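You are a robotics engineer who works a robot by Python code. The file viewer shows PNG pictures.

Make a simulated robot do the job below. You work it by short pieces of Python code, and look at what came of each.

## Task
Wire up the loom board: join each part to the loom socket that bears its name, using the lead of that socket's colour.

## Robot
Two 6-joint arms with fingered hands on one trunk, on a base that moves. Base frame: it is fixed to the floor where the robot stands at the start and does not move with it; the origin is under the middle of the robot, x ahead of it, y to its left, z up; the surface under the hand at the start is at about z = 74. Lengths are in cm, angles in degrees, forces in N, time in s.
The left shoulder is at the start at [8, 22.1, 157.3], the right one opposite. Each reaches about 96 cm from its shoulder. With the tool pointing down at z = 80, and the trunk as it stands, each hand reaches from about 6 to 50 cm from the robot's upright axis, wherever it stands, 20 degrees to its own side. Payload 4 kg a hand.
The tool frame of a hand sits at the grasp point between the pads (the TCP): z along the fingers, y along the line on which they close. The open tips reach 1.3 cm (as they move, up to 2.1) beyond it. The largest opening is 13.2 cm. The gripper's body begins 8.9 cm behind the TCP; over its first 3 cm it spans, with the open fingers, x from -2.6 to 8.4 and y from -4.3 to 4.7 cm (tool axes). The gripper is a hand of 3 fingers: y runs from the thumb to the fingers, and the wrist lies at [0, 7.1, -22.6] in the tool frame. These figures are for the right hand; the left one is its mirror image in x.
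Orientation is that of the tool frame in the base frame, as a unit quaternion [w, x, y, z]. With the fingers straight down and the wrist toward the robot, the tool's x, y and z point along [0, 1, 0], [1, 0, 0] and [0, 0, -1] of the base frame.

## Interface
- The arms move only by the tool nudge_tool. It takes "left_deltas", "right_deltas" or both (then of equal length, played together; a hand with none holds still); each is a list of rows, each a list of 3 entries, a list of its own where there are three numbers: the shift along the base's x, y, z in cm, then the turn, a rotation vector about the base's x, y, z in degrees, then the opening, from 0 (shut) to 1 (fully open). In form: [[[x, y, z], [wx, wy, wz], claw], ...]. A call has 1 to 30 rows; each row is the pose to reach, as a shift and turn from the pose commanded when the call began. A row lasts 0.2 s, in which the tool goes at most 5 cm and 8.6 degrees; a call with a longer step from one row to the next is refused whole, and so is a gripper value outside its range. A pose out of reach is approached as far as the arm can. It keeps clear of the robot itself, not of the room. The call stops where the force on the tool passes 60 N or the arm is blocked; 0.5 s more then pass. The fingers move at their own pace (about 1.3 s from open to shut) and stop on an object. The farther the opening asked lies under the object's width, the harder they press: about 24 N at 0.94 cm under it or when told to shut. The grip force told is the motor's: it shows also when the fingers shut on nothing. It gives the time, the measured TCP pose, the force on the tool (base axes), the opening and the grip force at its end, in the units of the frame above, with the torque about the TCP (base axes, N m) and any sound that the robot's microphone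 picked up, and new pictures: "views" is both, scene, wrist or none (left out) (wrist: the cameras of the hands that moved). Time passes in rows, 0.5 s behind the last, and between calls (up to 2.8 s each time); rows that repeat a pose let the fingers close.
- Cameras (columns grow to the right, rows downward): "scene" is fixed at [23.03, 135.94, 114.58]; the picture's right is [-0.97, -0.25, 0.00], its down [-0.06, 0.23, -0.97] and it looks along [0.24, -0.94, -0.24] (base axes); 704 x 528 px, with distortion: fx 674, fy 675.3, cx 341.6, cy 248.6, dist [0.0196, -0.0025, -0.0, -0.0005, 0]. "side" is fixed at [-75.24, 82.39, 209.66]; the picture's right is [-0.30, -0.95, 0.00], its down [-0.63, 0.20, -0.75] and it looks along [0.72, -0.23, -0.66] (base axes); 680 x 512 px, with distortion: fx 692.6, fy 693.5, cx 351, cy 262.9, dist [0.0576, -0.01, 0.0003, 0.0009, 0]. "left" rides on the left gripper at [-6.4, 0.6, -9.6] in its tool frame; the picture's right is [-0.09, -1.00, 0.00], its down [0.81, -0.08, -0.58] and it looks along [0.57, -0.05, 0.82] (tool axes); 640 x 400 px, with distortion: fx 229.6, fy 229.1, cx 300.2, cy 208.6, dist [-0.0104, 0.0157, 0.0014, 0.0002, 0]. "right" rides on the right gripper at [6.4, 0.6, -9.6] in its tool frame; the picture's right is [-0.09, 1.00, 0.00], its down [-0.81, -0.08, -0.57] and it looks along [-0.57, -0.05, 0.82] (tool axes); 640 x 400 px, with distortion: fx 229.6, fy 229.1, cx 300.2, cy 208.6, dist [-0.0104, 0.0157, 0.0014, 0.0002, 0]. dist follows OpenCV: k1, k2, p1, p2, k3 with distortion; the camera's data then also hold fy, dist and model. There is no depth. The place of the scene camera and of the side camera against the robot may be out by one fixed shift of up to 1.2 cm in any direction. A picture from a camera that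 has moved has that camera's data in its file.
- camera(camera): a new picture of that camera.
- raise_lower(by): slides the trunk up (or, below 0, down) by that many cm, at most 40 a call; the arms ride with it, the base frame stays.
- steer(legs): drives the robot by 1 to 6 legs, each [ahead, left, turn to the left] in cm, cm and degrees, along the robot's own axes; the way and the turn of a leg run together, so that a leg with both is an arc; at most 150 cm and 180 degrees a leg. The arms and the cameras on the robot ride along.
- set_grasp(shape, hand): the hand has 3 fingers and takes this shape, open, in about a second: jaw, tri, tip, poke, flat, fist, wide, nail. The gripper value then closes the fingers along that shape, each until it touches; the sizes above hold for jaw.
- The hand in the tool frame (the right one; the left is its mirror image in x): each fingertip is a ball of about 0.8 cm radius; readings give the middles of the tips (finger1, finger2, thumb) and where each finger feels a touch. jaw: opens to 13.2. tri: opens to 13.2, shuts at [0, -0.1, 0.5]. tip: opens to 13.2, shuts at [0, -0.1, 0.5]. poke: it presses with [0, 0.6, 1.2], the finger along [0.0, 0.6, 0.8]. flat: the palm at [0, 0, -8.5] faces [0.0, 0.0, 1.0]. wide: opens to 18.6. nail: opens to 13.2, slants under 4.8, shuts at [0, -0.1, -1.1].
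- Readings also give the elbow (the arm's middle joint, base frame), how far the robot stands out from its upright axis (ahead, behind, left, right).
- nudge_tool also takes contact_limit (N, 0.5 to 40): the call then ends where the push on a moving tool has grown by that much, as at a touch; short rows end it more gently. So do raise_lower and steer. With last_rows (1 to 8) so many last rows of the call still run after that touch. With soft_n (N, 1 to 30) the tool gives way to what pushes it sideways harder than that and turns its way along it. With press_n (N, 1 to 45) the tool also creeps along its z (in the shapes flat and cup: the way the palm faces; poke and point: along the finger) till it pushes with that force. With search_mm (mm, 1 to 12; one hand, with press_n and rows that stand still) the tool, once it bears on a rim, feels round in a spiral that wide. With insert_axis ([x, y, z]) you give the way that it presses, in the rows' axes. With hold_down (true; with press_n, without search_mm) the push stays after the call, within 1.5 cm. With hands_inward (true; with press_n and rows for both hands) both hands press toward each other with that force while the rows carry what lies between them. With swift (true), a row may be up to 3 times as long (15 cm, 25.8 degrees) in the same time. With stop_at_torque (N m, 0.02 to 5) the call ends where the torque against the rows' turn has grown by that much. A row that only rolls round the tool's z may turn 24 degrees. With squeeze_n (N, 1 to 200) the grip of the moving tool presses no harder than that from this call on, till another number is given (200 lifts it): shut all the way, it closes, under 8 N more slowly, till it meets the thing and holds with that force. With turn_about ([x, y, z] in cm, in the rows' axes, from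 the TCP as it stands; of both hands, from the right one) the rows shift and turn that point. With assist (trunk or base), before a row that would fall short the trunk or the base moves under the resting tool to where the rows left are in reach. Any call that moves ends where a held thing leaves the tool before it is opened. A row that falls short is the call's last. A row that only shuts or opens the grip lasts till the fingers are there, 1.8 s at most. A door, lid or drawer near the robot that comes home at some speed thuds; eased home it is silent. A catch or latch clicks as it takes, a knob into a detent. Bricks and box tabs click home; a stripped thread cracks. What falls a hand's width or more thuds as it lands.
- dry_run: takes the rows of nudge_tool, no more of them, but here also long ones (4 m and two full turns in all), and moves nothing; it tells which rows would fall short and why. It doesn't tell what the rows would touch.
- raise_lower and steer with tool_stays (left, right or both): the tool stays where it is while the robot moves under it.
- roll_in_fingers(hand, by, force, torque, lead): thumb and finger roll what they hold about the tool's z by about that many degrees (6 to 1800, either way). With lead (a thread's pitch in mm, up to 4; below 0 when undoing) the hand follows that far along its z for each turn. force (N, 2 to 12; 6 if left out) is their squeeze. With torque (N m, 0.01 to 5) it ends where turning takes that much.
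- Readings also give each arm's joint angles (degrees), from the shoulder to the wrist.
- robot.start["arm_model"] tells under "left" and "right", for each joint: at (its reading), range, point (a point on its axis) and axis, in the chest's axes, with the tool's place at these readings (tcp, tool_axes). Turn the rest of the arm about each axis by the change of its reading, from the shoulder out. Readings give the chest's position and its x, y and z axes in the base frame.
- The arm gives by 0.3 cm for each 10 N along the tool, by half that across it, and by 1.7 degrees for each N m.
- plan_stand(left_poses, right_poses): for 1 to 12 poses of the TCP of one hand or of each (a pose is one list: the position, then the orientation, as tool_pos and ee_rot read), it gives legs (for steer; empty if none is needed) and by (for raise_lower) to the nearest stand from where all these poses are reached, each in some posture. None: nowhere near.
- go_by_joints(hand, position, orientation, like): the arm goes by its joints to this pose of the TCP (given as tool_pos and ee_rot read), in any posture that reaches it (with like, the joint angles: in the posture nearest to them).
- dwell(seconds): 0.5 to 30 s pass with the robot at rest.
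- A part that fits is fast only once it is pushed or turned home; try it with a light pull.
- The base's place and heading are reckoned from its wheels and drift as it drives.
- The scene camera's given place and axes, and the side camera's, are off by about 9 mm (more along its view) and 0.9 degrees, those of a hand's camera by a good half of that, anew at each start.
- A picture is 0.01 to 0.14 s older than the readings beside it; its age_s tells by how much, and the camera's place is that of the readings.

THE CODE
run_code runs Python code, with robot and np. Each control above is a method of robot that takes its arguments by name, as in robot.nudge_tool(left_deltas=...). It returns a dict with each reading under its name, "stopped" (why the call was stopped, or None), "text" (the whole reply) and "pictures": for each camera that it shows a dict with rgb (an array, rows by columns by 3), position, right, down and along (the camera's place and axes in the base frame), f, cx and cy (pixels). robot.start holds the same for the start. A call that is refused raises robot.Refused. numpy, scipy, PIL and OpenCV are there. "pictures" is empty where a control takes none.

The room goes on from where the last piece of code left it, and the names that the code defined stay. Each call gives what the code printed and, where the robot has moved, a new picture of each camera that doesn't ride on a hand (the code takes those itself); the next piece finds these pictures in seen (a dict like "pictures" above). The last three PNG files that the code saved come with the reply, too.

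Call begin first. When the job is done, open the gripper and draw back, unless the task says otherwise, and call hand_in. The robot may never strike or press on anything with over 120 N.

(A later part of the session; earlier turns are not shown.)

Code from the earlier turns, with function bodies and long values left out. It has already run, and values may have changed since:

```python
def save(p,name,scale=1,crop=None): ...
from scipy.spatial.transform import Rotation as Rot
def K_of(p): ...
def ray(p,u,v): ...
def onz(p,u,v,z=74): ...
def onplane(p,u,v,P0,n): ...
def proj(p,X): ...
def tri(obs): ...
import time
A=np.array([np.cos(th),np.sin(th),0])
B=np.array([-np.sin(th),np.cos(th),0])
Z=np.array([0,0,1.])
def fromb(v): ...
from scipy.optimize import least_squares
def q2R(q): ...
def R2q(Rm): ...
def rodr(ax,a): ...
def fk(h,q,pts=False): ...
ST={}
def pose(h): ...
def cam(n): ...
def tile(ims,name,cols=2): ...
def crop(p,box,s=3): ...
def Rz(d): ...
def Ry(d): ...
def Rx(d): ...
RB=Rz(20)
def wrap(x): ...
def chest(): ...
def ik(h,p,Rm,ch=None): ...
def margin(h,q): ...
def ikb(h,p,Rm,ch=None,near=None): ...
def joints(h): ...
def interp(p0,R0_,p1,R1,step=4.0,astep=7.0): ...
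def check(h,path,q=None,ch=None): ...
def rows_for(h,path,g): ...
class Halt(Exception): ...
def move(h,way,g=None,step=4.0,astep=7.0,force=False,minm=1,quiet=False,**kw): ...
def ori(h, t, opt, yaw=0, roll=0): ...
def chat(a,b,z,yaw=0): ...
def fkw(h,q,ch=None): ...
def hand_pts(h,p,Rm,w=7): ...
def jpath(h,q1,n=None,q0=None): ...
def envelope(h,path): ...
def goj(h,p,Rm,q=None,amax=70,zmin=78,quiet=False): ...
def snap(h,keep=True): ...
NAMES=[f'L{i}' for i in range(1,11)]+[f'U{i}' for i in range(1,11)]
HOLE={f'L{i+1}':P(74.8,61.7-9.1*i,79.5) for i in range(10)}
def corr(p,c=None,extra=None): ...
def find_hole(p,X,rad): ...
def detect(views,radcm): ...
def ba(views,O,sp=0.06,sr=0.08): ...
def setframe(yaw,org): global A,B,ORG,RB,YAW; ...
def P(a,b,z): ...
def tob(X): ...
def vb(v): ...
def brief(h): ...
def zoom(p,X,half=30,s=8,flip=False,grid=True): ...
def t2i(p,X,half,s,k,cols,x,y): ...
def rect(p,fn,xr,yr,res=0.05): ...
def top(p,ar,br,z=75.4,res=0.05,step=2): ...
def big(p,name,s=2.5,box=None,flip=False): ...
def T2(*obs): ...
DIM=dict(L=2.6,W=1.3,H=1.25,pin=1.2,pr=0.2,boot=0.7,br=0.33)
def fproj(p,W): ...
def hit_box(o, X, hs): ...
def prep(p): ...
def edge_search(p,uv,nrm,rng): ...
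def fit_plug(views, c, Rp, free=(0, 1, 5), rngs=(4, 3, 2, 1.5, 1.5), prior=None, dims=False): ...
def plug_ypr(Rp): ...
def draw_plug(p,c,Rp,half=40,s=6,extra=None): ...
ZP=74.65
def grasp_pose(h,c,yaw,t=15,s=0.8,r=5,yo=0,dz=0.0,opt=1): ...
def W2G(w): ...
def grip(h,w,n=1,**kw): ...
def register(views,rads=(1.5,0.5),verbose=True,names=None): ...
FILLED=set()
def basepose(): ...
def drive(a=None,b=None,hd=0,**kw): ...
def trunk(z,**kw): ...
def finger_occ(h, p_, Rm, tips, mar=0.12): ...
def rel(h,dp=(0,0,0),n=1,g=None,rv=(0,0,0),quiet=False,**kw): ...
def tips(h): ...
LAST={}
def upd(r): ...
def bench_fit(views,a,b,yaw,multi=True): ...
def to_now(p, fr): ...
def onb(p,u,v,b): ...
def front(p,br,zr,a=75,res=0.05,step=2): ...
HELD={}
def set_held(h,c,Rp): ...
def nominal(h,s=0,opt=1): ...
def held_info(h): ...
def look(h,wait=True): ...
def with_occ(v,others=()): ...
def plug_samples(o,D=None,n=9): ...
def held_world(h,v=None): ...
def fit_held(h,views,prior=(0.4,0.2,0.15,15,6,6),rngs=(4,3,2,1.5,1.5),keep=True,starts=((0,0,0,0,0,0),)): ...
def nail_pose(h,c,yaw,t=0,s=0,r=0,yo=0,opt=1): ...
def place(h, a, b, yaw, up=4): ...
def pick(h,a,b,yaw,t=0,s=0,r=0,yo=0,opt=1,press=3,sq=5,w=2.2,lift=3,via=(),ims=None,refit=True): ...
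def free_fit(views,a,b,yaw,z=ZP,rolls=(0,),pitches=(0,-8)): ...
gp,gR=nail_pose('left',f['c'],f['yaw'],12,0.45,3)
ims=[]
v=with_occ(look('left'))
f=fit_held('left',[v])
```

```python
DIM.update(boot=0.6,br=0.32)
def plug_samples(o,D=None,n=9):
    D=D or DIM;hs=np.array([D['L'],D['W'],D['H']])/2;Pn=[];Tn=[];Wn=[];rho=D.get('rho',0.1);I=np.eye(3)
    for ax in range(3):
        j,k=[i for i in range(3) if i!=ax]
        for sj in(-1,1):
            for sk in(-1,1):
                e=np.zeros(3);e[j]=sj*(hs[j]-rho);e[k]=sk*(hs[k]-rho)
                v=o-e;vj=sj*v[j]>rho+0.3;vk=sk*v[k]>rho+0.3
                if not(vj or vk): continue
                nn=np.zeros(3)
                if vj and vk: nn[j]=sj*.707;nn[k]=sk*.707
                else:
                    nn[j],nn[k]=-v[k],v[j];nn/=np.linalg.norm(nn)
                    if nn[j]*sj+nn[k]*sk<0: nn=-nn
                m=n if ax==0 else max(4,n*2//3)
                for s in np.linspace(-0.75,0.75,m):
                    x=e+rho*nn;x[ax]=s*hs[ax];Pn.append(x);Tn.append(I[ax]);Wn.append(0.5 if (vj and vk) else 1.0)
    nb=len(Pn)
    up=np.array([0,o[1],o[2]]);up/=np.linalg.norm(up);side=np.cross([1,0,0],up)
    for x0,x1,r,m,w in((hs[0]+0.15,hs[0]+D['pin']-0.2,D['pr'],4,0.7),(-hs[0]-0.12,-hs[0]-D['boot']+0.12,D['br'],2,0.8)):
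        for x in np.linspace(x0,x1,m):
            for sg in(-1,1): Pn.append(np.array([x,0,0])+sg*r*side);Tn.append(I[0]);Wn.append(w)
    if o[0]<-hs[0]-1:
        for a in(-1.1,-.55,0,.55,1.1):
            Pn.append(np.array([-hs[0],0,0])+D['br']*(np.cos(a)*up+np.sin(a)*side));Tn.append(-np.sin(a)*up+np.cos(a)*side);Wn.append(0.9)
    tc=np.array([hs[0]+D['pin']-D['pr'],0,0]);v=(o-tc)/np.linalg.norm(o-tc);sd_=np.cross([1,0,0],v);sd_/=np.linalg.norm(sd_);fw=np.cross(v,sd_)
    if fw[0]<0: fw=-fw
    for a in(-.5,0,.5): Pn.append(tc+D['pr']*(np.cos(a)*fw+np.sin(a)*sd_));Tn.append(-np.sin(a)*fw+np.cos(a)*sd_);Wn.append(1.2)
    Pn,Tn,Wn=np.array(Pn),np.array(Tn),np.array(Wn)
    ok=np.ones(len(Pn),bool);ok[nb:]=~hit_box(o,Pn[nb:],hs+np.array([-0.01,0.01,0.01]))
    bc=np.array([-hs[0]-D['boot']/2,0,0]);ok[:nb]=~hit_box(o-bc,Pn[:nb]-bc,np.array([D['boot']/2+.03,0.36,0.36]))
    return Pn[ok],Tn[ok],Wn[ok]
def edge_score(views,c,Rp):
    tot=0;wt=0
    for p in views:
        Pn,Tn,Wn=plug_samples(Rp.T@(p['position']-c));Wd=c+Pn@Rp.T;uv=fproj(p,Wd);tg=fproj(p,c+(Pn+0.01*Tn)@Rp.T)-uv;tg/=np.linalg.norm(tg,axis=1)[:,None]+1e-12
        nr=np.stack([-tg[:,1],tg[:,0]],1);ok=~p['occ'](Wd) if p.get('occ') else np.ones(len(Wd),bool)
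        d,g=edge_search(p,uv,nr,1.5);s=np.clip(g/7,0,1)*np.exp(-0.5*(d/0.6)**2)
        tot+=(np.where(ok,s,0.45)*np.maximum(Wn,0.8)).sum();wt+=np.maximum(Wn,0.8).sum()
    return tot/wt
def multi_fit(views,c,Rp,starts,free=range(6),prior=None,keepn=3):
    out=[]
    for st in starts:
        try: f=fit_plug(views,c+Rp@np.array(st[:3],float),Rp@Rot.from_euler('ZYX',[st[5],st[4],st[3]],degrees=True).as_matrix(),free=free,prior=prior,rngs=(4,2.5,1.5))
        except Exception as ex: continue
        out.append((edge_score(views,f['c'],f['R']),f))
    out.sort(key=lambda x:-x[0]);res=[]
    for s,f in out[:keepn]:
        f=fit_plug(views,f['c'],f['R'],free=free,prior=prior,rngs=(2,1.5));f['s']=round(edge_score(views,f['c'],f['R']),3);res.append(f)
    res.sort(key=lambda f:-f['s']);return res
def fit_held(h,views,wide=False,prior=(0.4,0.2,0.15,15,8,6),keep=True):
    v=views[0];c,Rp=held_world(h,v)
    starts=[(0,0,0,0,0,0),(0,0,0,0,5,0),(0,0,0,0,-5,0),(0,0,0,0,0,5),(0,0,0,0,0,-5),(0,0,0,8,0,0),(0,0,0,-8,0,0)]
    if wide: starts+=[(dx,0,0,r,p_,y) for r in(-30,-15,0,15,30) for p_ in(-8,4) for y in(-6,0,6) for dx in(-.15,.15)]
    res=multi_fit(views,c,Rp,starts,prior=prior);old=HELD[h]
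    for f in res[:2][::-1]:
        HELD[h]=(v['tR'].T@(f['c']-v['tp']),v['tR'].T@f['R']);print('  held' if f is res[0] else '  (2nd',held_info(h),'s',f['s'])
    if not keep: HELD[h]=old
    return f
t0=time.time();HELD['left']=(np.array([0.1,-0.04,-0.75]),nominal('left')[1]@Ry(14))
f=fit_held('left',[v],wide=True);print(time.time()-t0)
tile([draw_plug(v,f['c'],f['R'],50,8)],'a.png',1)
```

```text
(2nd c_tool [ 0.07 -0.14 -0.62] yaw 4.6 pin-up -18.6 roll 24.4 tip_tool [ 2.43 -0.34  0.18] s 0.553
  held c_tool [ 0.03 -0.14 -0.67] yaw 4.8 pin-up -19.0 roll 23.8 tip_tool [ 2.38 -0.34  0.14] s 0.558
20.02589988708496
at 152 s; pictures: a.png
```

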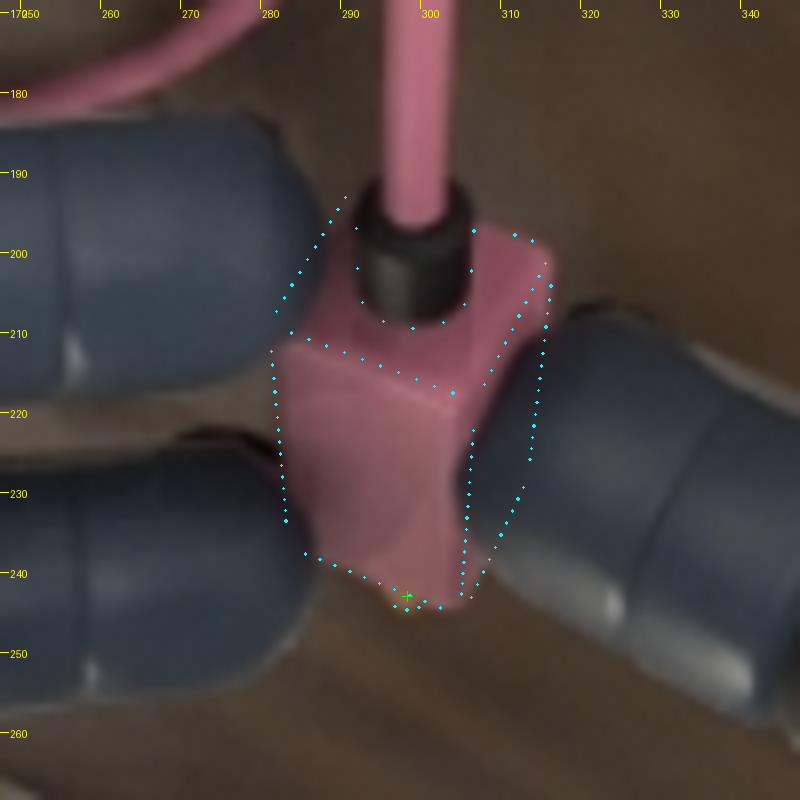

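```python
TIP=2.5
def rot_between(u,w):
    ax=np.cross(u,w);s=np.linalg.norm(ax)
    return np.eye(3) if s<1e-9 else rodr(ax/s,np.arctan2(s,u@w))
def ins_ori(h,roll=0,up=0,yaw=0):
    u=HELD[h][1][:,0];t=np.degrees(np.arcsin(u[2]))
    Rm=ori(h,t+up,1,yaw,roll);return rot_between(Rm@u,RB@Rz(yaw)@Ry(-up)[:,0])@Rm
def tip_tool(h): return HELD[h][0]+TIP*HELD[h][1][:,0]
def ins_pose(h,n,gap,Rm,off=(0,0)):
    return HOLE[n]-gap*A+off[0]*B+off[1]*Z-Rm@tip_tool(h),Rm
def local_reg(v,h=None,rad=0.45):
    # shift of the board as this picture sees it
    O=[]
    for n in NAMES:
        if n in FILLED: continue
        X=HOLE[n];ring=np.array([X+0.42*(np.cos(a)*B+np.sin(a)*Z) for a in np.arange(6)*np.pi/3])
        if v.get('occ') and v['occ'](ring).any(): continue
        if h and h in HELD:
            c,Rp=held_world(h,v);o=Rp.T@(v['position']-c);Q=(ring-c)@Rp
            if hit_box(o,Q,np.array([1.3,.65,.65])).any() or hit_box(o-[1.9,0,0],Q-[1.9,0,0],np.array([.6,.18,.18])).any(): continue
        d=(X-v['position'])@v['along'];f_=find_hole(v,X,max(2.5,rad*230/max(d,5)))
        if f_: O.append((n,np.array(f_)))
    if not O: print('  no holes seen');return np.zeros(3),O
    fn=lambda x:np.concatenate([(fproj(v,HOLE[n]+x)[0]-uv)/0.3 for n,uv in O]+[x/0.12])
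    s=least_squares(fn,np.zeros(3),loss='soft_l1')
    print('  holes',[n for n,_ in O],'shift',vb(s.x),'res',np.abs(s.fun[:-3]).max().round(1));return s.x,O
def aim(h,n,gap,ims=None,refit=True,do=True,off=(0,0),wide=False):
    v=with_occ(look(h))
    if refit: f=fit_held(h,[v],wide=wide)
    sh,O=local_reg(v,h);c,Rp=held_world(h,v);tip=c+TIP*Rp[:,0]
    e=vb(HOLE[n]+sh-tip);print('  hole-tip',e,'plug ypr',plug_ypr(Rp))
    if ims is not None: ims.append(draw_plug(v,c,Rp,55,5,[HOLE[n]+sh]))
    if do:
        d=e-np.array([gap,-off[0],-off[1]]);rel(h,d,max(1,int(np.ceil(np.linalg.norm(d)/0.5))),quiet=True,contact_limit=3)
    return e,v
h='left';n='L1';Rm=ins_ori(h);p_,_=ins_pose(h,n,3.0,Rm)
print(tob(p_),RB.T@Rm[:,2],envelope(h,[ins_pose(h,n,-1.2,Rm)]))
move(h,[(P(66,65,80),None),(p_,Rm)],step=2,astep=5);tips(h)
ims=[];e,v=aim(h,n,2.0,ims)
e,v=aim(h,n,0.5,ims)
e,v=aim(h,n,0.5,ims,do=False,refit=False)
tile(ims,'a.png',3);big(v,'b.png',2)
```

```text
[69.68 62.24 78.55] [ 0.33 -0.03 -0.94] {'hand_amax': np.float64(76.1), 'hand_zmin': np.float64(76.8), 'b': (np.float64(55.2), np.float64(69.8)), 'wr_amax': np.float64(66.0), 'wr_zmin': np.float64(99.9)}
left t 154.7 pos [69.81 62.32 78.5 ] F [-0.36 -0.72  0.4 ] w 0.89 gf 10.5 q [-16.0, 21.5, 0.0, 71.4, -43.1, -84.2, -71.5] stopped None
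   tips [[-1.22, 1.21, -1.05], [1.27, 1.32, -1.25], [0.04, -1.27, -1.22]] touch [[-0.81, 0.87, -1.19], [1.19, 0.57, -0.51], [-0.04, -0.56, -1.03]] w 0.89 gf 10.5
  (2nd c_tool [ 0.05 -0.17 -0.61] yaw 5.4 pin-up -19.6 roll 22.3 tip_tool [ 2.4  -0.4   0.23] s 0.546
  held c_tool [ 0.06 -0.17 -0.6 ] yaw 5.5 pin-up -19.6 roll 22.5 tip_tool [ 2.4  -0.4   0.24] s 0.546
  holes ['L1', 'L3'] shift [ 0.08  0.07 -0.09] res 0.1
  hole-tip [ 2.79 -0.01  0.04] plug ypr [ 0.36 -0.23 20.83]
  (2nd c_tool [ 0.06 -0.17 -0.61] yaw 5.9 pin-up -18.4 roll 22.5 tip_tool [ 2.42 -0.41  0.18] s 0.53
  held c_tool [ 0.08 -0.17 -0.59] yaw 5.9 pin-up -18.3 roll 22.8 tip_tool [ 2.44 -0.41  0.2 ] s 0.533
  holes ['L1'] shift [0.02 0.12 0.03] res 0.1
  hole-tip [ 1.97 -0.01 -0.03] plug ypr [ 0.93  1.   20.86]
  no holes seen
  hole-tip [0.34 0.   0.01] plug ypr [ 0.85  1.   20.92]
at 158 s; pictures: scene, side, a.png, b.png
```

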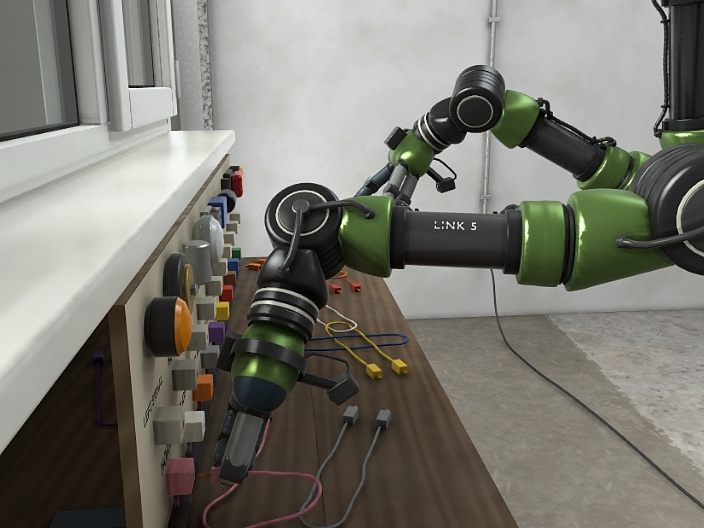

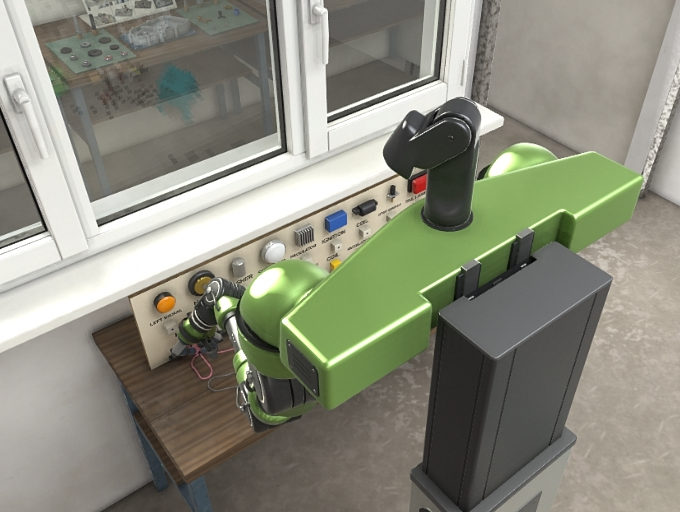

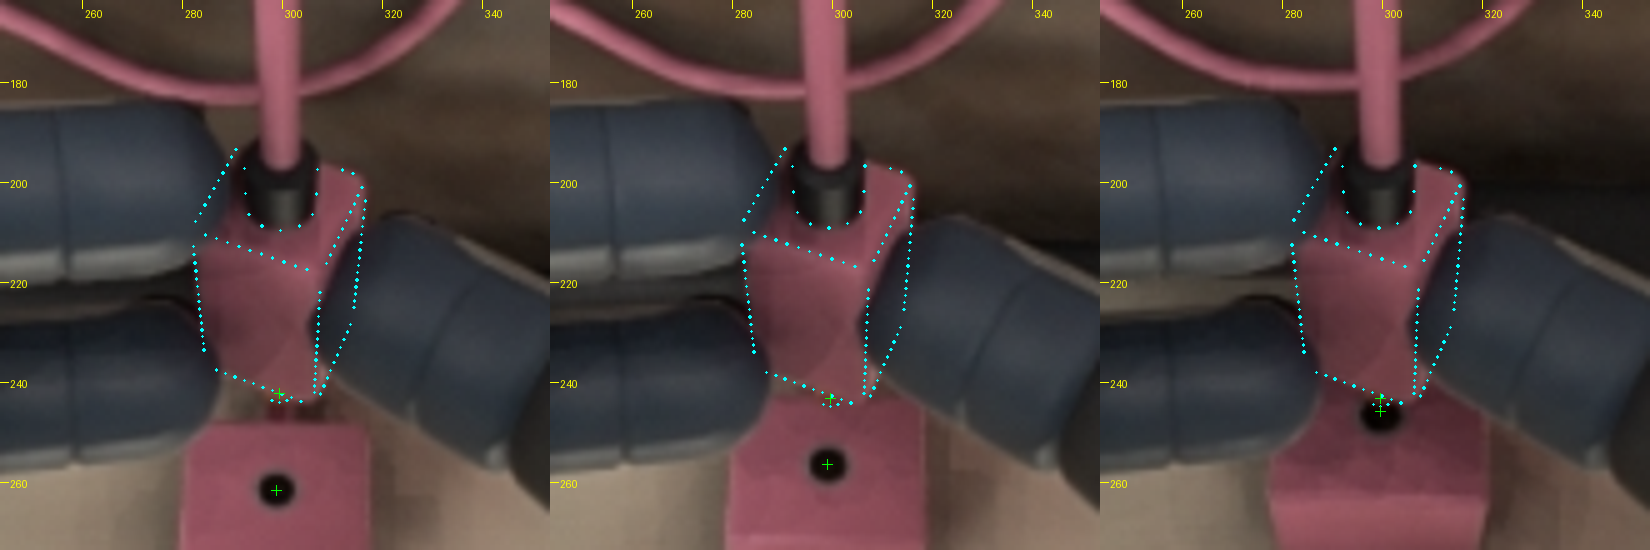

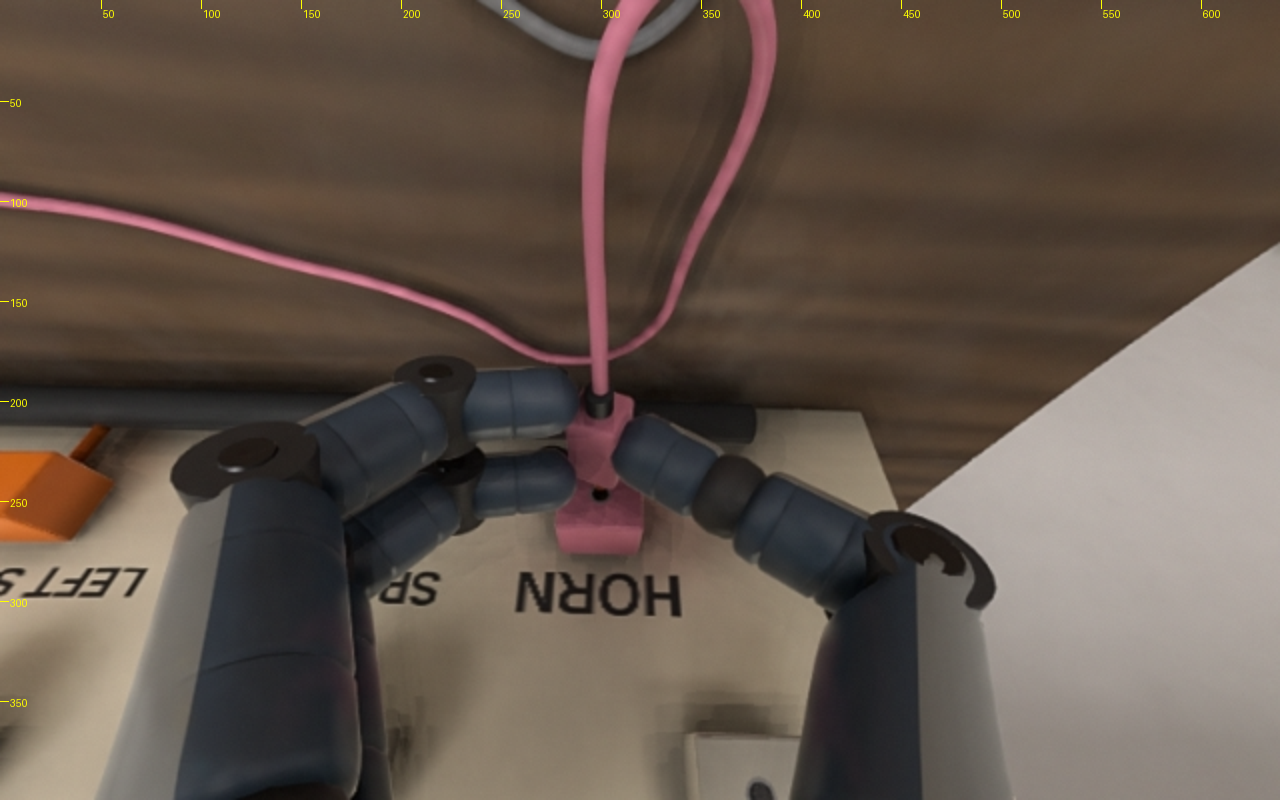

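```python
def scrop(box,s=8): return big(cam('scene'),None,s,box)
ims=[scrop((160,445,240,505))]
def mf(h): return vb(np.array(LAST.get(h+'_mean force',ST[h+'_force'])))
a0=tob(pose(h)[0])
for i in range(8):
    r=rel(h,(0.2,0,0),2,quiet=True,contact_limit=4);st=r['stopped'];r=upd(robot.dwell(seconds=0.5))
    print(i,tob(pose(h)[0])-a0,mf(h),ST[h+'_width'],st and 'STOP',[l for l in r['text'].split('\n') if 'sound' in l or 'hear' in l])
    if i in(2,5): ims.append(scrop((160,445,240,505)))
    if st: break
tips(h);ims.append(scrop((160,445,240,505)))
v=with_occ(look(h));ims.append(draw_plug(v,*held_world(h,v),45,5))
tile(ims,'a.png',3)
```

```text
0 [ 0.31  0.1  -0.11] [ 0.02 -0.02 -0.09] 0.88 None []
1 [0.44 0.09 0.01] [ 0.13  0.13 -0.06] 0.88 None []
2 [ 0.5   0.13 -0.03] [-0.47 -0.55  0.61] 0.92 None []
3 [0.76 0.17 0.04] [-1.71 -0.29 -0.01] 0.92 None []
4 [0.87 0.11 0.05] [-2.61 -1.19  0.9 ] 0.91 None []
5 [ 1.06  0.02 -0.04] [-4.58 -1.34  1.38] 0.92 None []
6 [ 1.05  0.1  -0.09] [-6.34 -1.6   1.15] 0.92 None []
7 [ 1.35 -0.03 -0.11] [-8.97 -1.36  1.02] 0.91 None []
   tips [[-1.23, 1.26, -1.07], [1.27, 1.32, -1.25], [-0.06, -1.25, -1.31]] touch [[-0.78, 0.95, -1.21], [1.01, 0.71, -0.54], [-0.01, -0.58, -0.93]] w 0.91 gf 15.0
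at 169 s; pictures: scene, side, a.png
```

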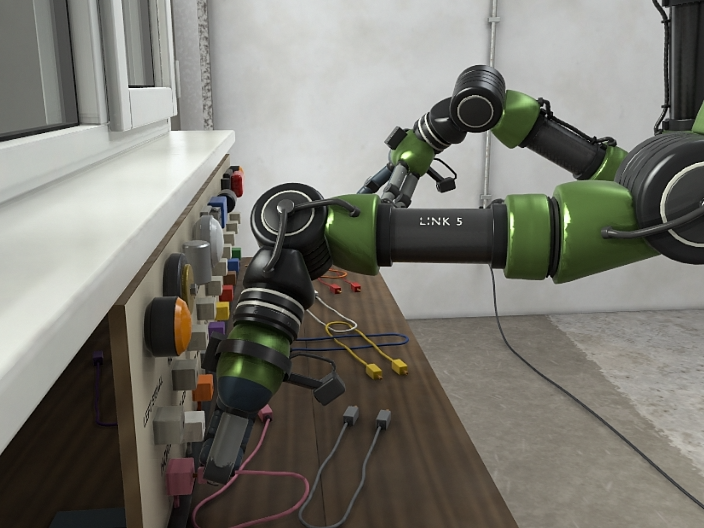

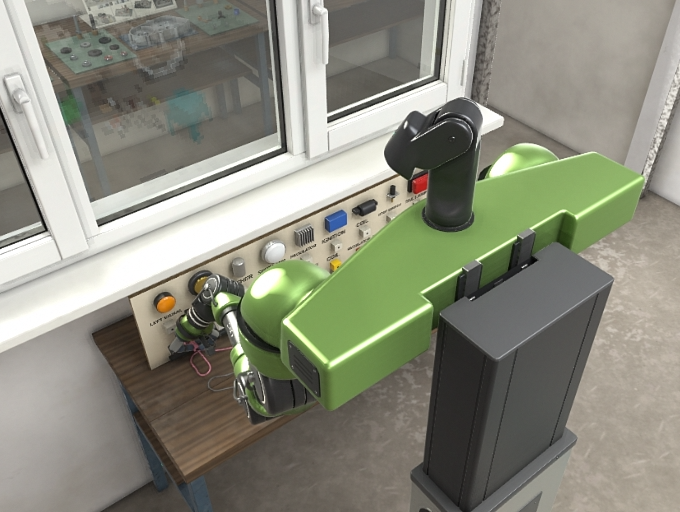

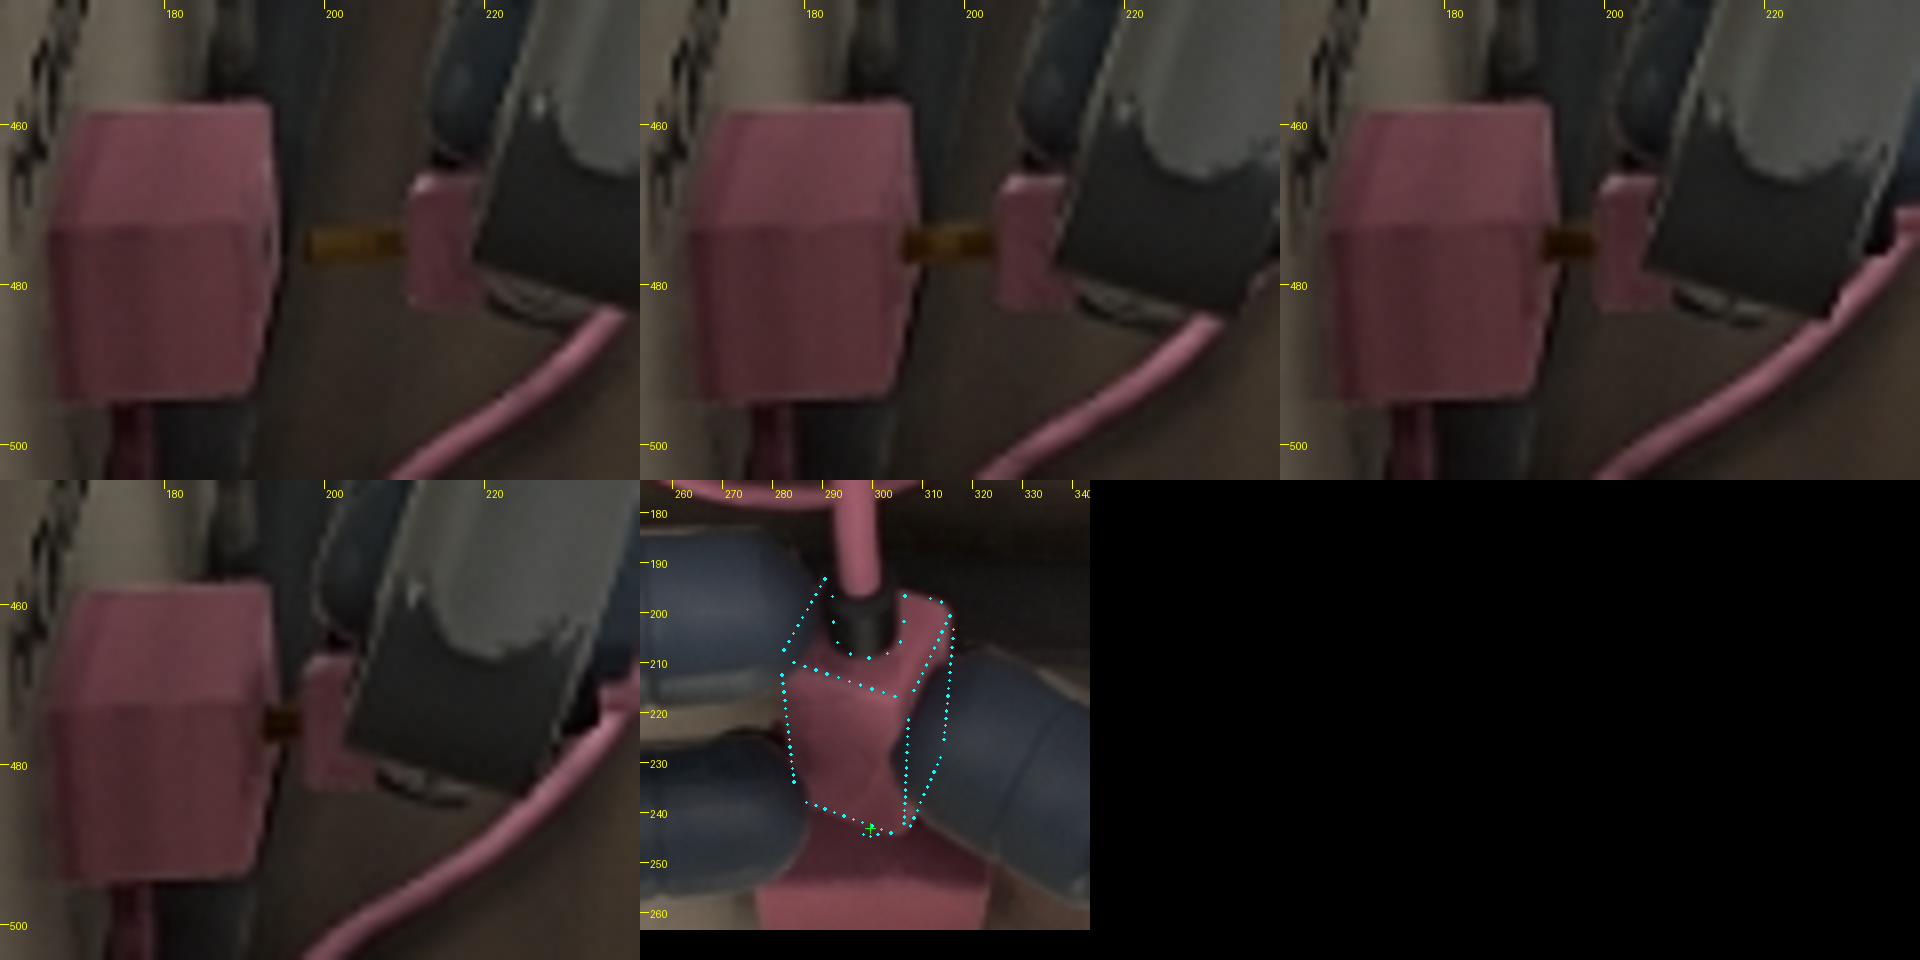

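```python
ims=[]
for i in range(6):
    r=rel(h,(0.15,0,0),2,quiet=True);st=r['stopped'];tx=r['text'];r=upd(robot.dwell(seconds=0.5))
    print(i,tob(pose(h)[0])-a0,mf(h),ST[h+'_width'],st and 'STOP',[l for l in (tx+r['text']).split('\n') if 'sound' in l or 'hear' in l or 'click' in l]);tips(h)
    ims.append(scrop((160,445,240,505)))
    if st or mf(h)[0]<-20: break
tile(ims,'a.png',3)
v=with_occ(look(h));tile([draw_plug(v,*held_world(h,v),45,7)],'b.png',1)
```

```text
0 [ 1.53  0.07 -0.04] [-8.95 -1.35  1.32] 0.91 None []
   tips [[-1.23, 1.26, -1.07], [1.27, 1.32, -1.25], [-0.06, -1.25, -1.31]] touch [[-0.85, 0.85, -1.28], [1.09, 0.57, -0.6], [0.02, -0.62, -0.96]] w 0.91 gf 15.0
1 [1.64 0.09 0.  ] [-7.95 -0.99  2.07] 0.91 None ['heard: snapt: 171.2']
   tips [[-1.23, 1.26, -1.07], [1.27, 1.32, -1.25], [-0.06, -1.25, -1.31]] touch [[-0.79, 0.91, -1.17], [1.19, 0.56, -0.58], [0.0, -0.55, -1.01]] w 0.91 gf 14.9
2 [1.74 0.14 0.05] [-10.25  -1.25   1.39] 0.91 None []
   tips [[-1.23, 1.26, -1.07], [1.27, 1.32, -1.25], [-0.06, -1.25, -1.31]] touch [[-0.83, 0.87, -1.18], [1.11, 0.61, -0.62], [-0.08, -0.62, -1.07]] w 0.91 gf 15.0
3 [1.77 0.14 0.03] [-14.16  -0.93   3.69] 0.92 None []
   tips [[-1.23, 1.26, -1.07], [1.27, 1.32, -1.25], [-0.06, -1.25, -1.31]] touch [[-0.86, 0.89, -1.25], [1.16, 0.78, -0.58], [0.0, -0.6, -0.99]] w 0.92 gf 15.1
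4 [1.79 0.15 0.04] [-16.09  -1.12   2.7 ] 0.92 None []
   tips [[-1.23, 1.26, -1.07], [1.27, 1.32, -1.25], [-0.06, -1.25, -1.31]] touch [[-0.89, 0.75, -1.17], [1.23, 0.79, -0.54], [0.13, -0.66, -1.03]] w 0.92 gf 15.2
5 [ 1.77  0.04 -0.08] [-18.47  -0.47   2.68] 0.94 None []
   tips [[-1.23, 1.26, -1.07], [1.27, 1.32, -1.25], [-0.03, -1.07, -1.3]] touch [[-0.86, 0.88, -1.2], [1.29, 0.79, -0.62], [0.02, -0.61, -1.07]] w 0.94 gf 14.5
at 176 s; pictures: scene, side, a.png, b.png
```

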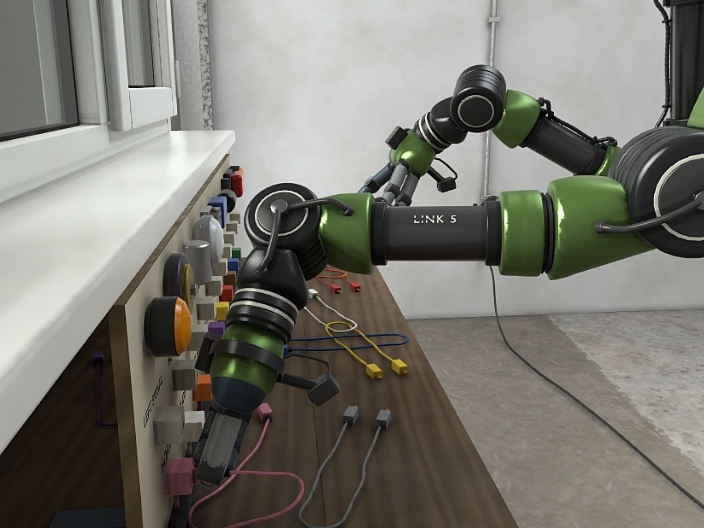

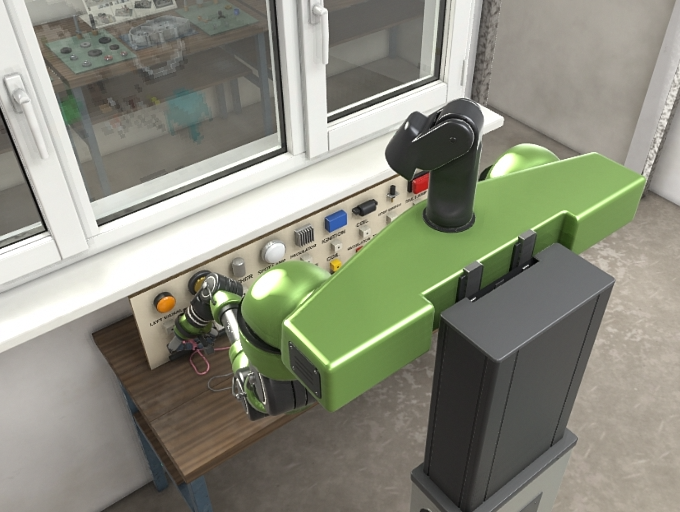

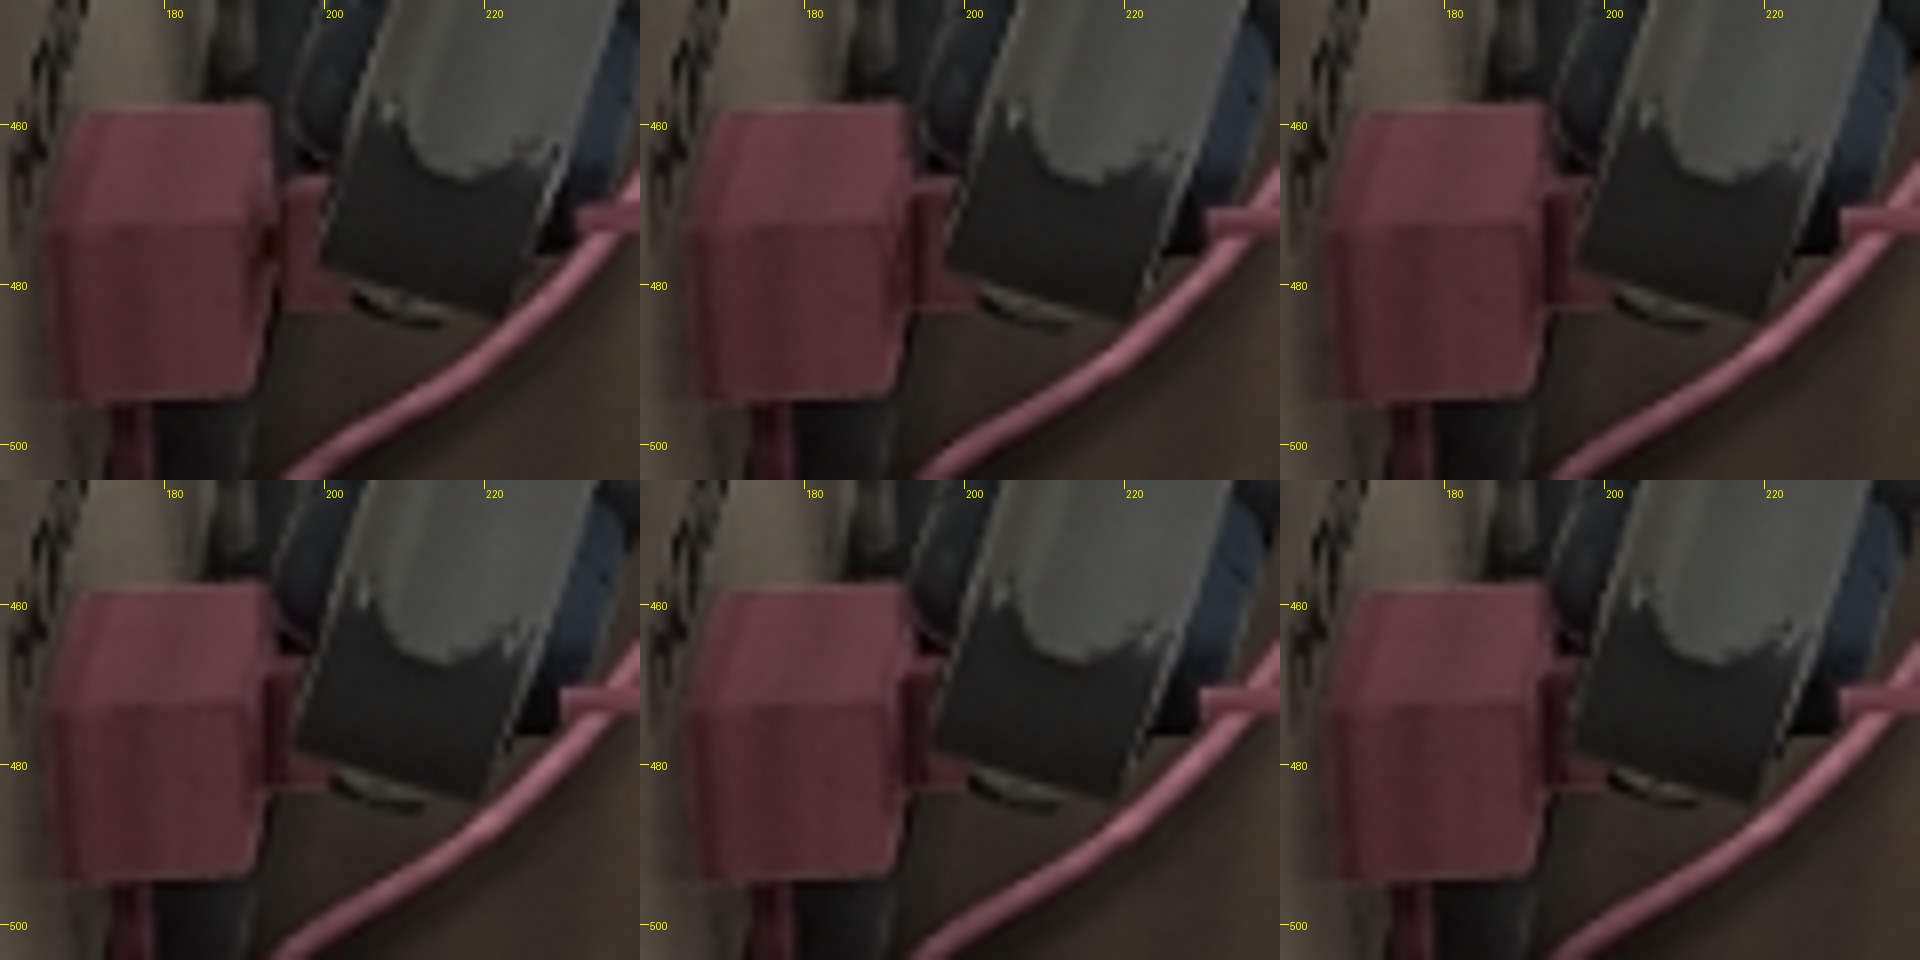

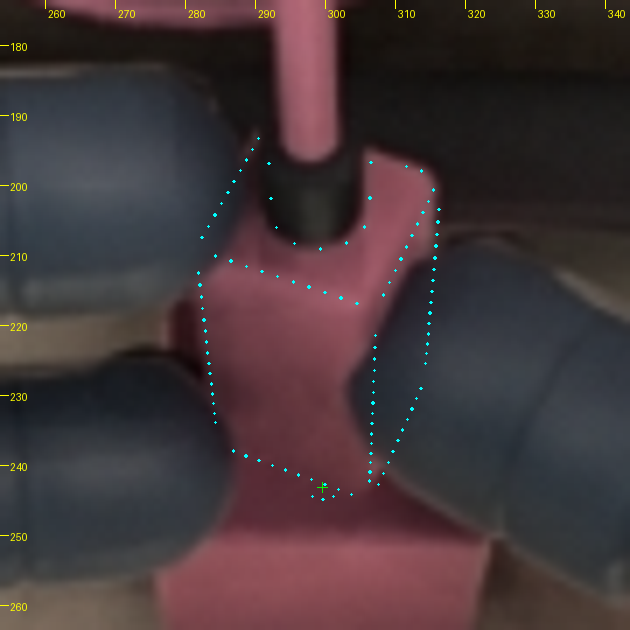

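```python
rel(h,(-0.6,0,0),4,quiet=True);upd(robot.dwell(seconds=0.5));print(tob(pose(h)[0])-a0,mf(h))
for i in range(4):
    if mf(h)[0]>1.0: break
    rel(h,(-0.1,0,0),1,quiet=True);upd(robot.dwell(seconds=0.5));print(tob(pose(h)[0])-a0,mf(h),LAST.get('heard'))
rel(h,(0.05,0,0),1,quiet=True)
grip(h,2.4);HELD.pop(h);FILLED.add('L1')
rel(h,(-1.5,0,3),3,quiet=True);rel(h,(-5,0,2),3)
v=with_occ(look(h));f=multi_fit([v],P(73.7,62.4,79.2),RB,[(0,0,0,r,0,0) for r in(0,15,25,35)],prior=(.5,.15,.15,20,5,5))[0]
print(tob(f['c']),plug_ypr(f['R']),f['s'])
tile([scrop((160,445,240,505)),draw_plug(v,f['c'],f['R'],40,6)],'a.png');big(v,'b.png',2)
```

```text
[ 1.75  0.05 -0.05] [-7.41  0.43  1.08]
[ 1.73  0.05 -0.05] [-3.95  1.3   2.09] None
[ 1.68  0.13 -0.05] [-1.24  0.66  1.79] None
[ 1.63  0.12 -0.07] [2.06 0.54 1.8 ] None
left t 184.5 pos [67.37 62.34 83.5 ] F [-0.06  0.44  0.4 ] w 2.41 gf 0.1 q [-16.7, 17.6, 0.0, 85.4, -43.0, -92.1, -77.8] stopped None
[73.36 62.33 79.29] [ 0.85 -0.12 22.32] 0.717
at 185 s; pictures: scene, side, a.png, b.png
```

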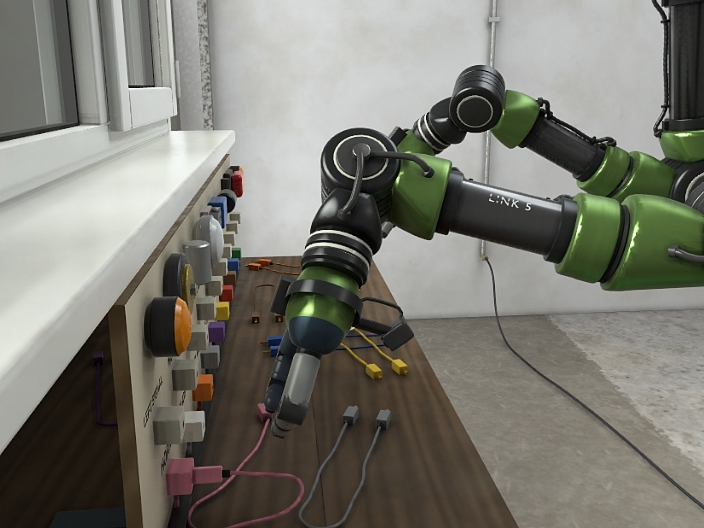

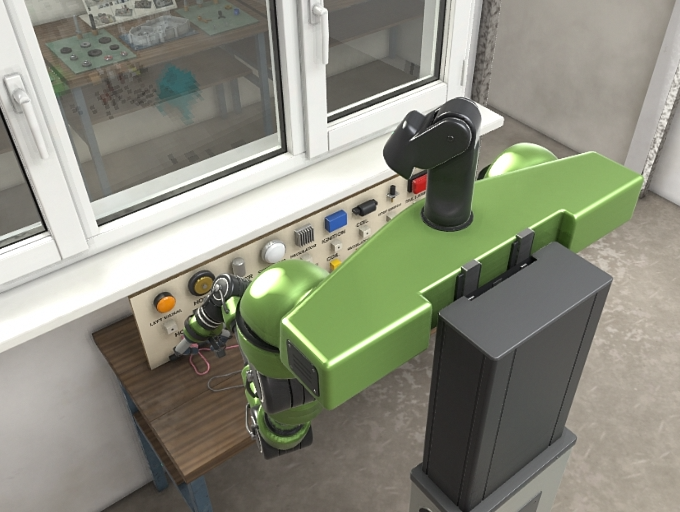

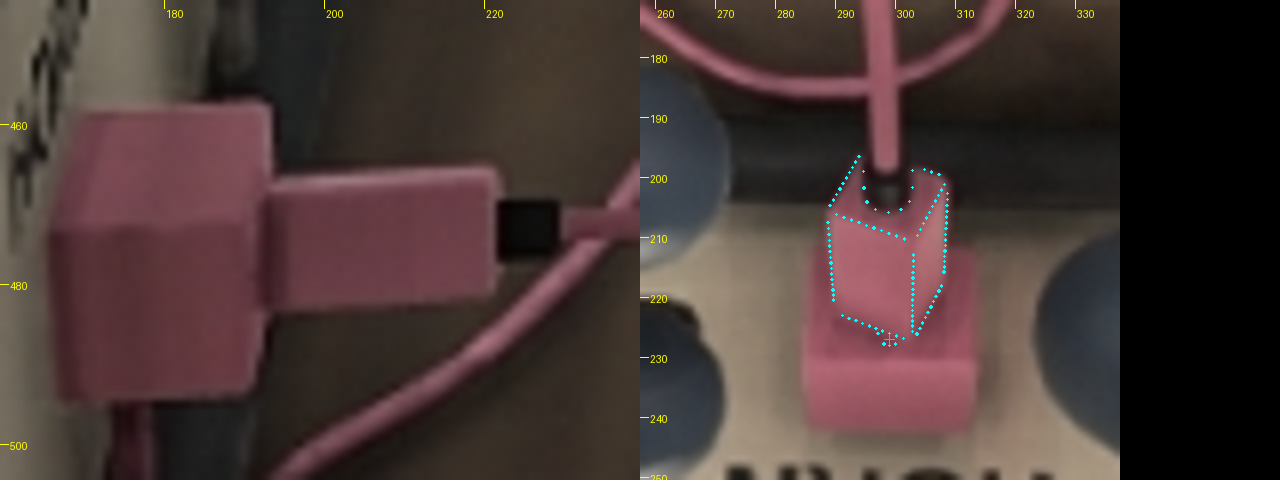

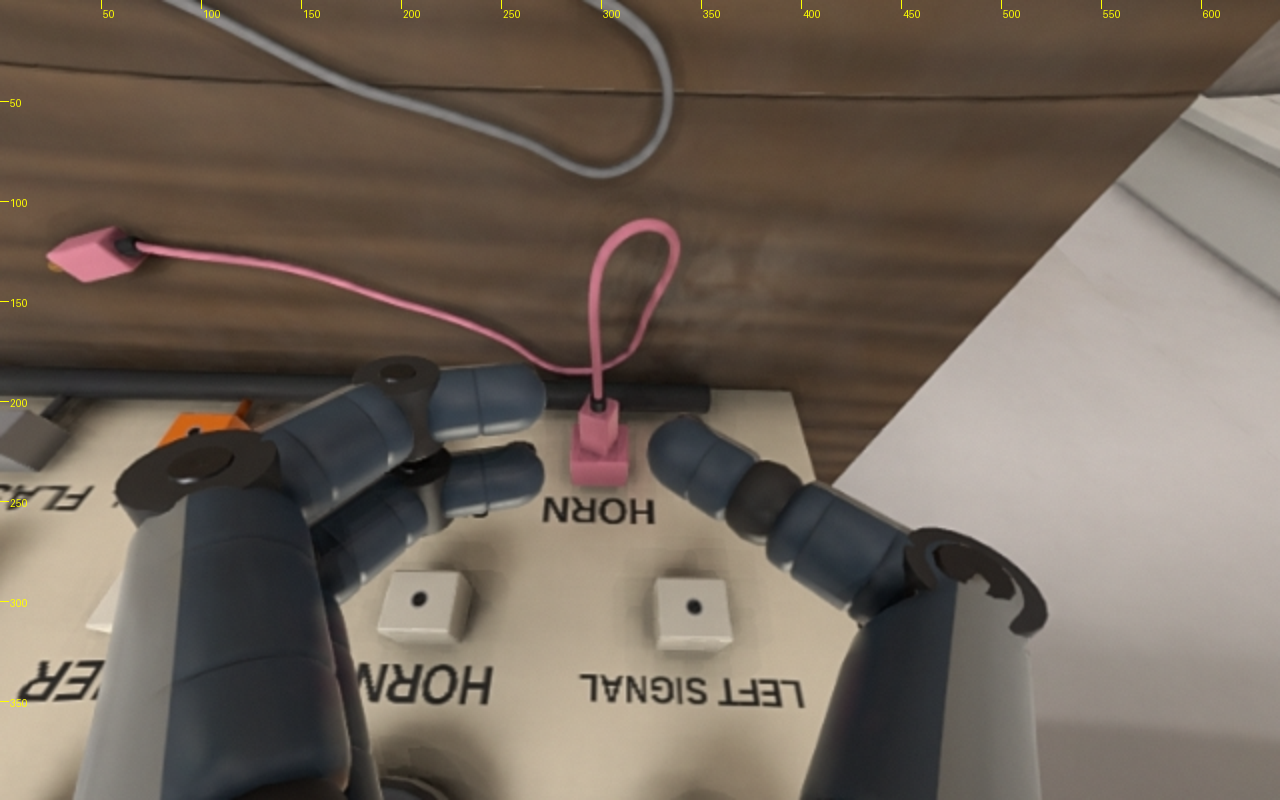

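```python
def PRb(x,y,z):
    a0,b0,hd=basepose();d=Rz(hd)@np.array([x,y,0]);return P(a0+d[0],b0+d[1],z)
def carry(h,x=47,y=24,z=None,t=40,**kw):
    z=ST['chest position'][2]-39 if z is None else z
    return move(h,(PRb(x,y if h=='left' else -y,z),ori(h,t,1,basepose()[2])),quiet=True,**kw)
carry('left');grip('right',3);carry('right',y=22)
print(ST['stands out'],basepose())
drive(8,-40);drive(8,-125)
r=upd(robot.steer(legs=[[0,0,90]]));print(basepose(),r['stopped'])
vl,vr=look('left'),look('right',False)
tile([vl['rgb'][::-1,::-1],vr['rgb'][::-1,::-1]],'a.png')
```

```text
[49.6, 29.0, 31.4, 30.9] (np.float64(4.1186439474226395), np.float64(46.82579836376373), np.float64(0.841082316074715))
base [  8.7 -37.4   1.1] None
base [   8.7 -122.9    1.3] None
(np.float64(8.965705744328226), np.float64(-122.88635497811389), np.float64(91.04108231607472)) None
at 204 s; pictures: scene, side, a.png
```

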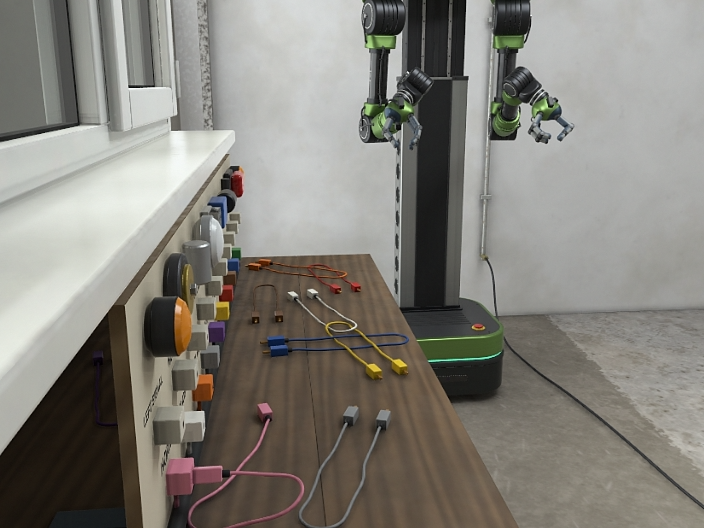

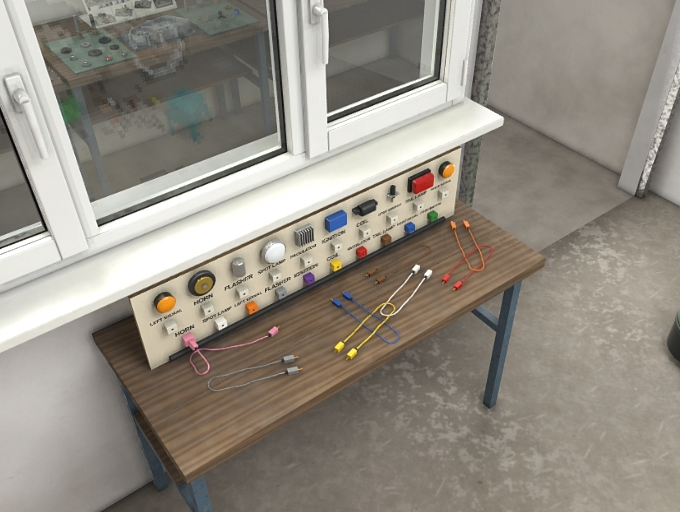

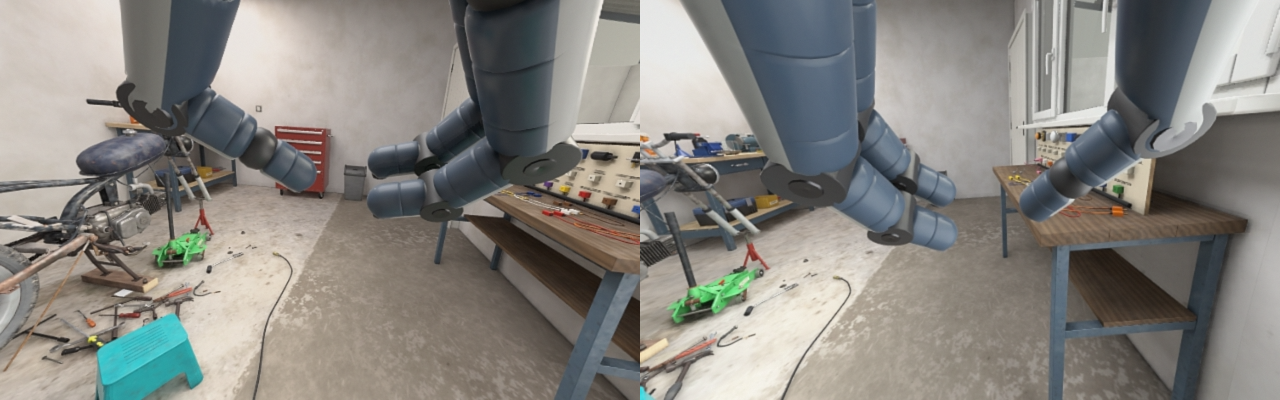

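```python
SIDE1=dict(seen['side'],hand='side');SCENE1=dict(seen['scene'],hand='scene')
drive(63,-123,90)
move('right',(P(85,-66,90),ori('right',45,1,90)),g=0.6)
vl,vr=look('left'),look('right',False)
big(vr,'a.png',2);big(vl,'b.png',2)
```

```text
base [  61.4 -122.9   91. ] None
right t 208.6 pos [ 85.04 -65.93  90.13] F [-0.05  0.76 -0.7 ] w 7.89 gf 0.0 q [-8.4, -6.6, 0.0, 117.0, -47.5, -77.4, -67.2] stopped None
at 209 s; pictures: scene, side, a.png, b.png
```

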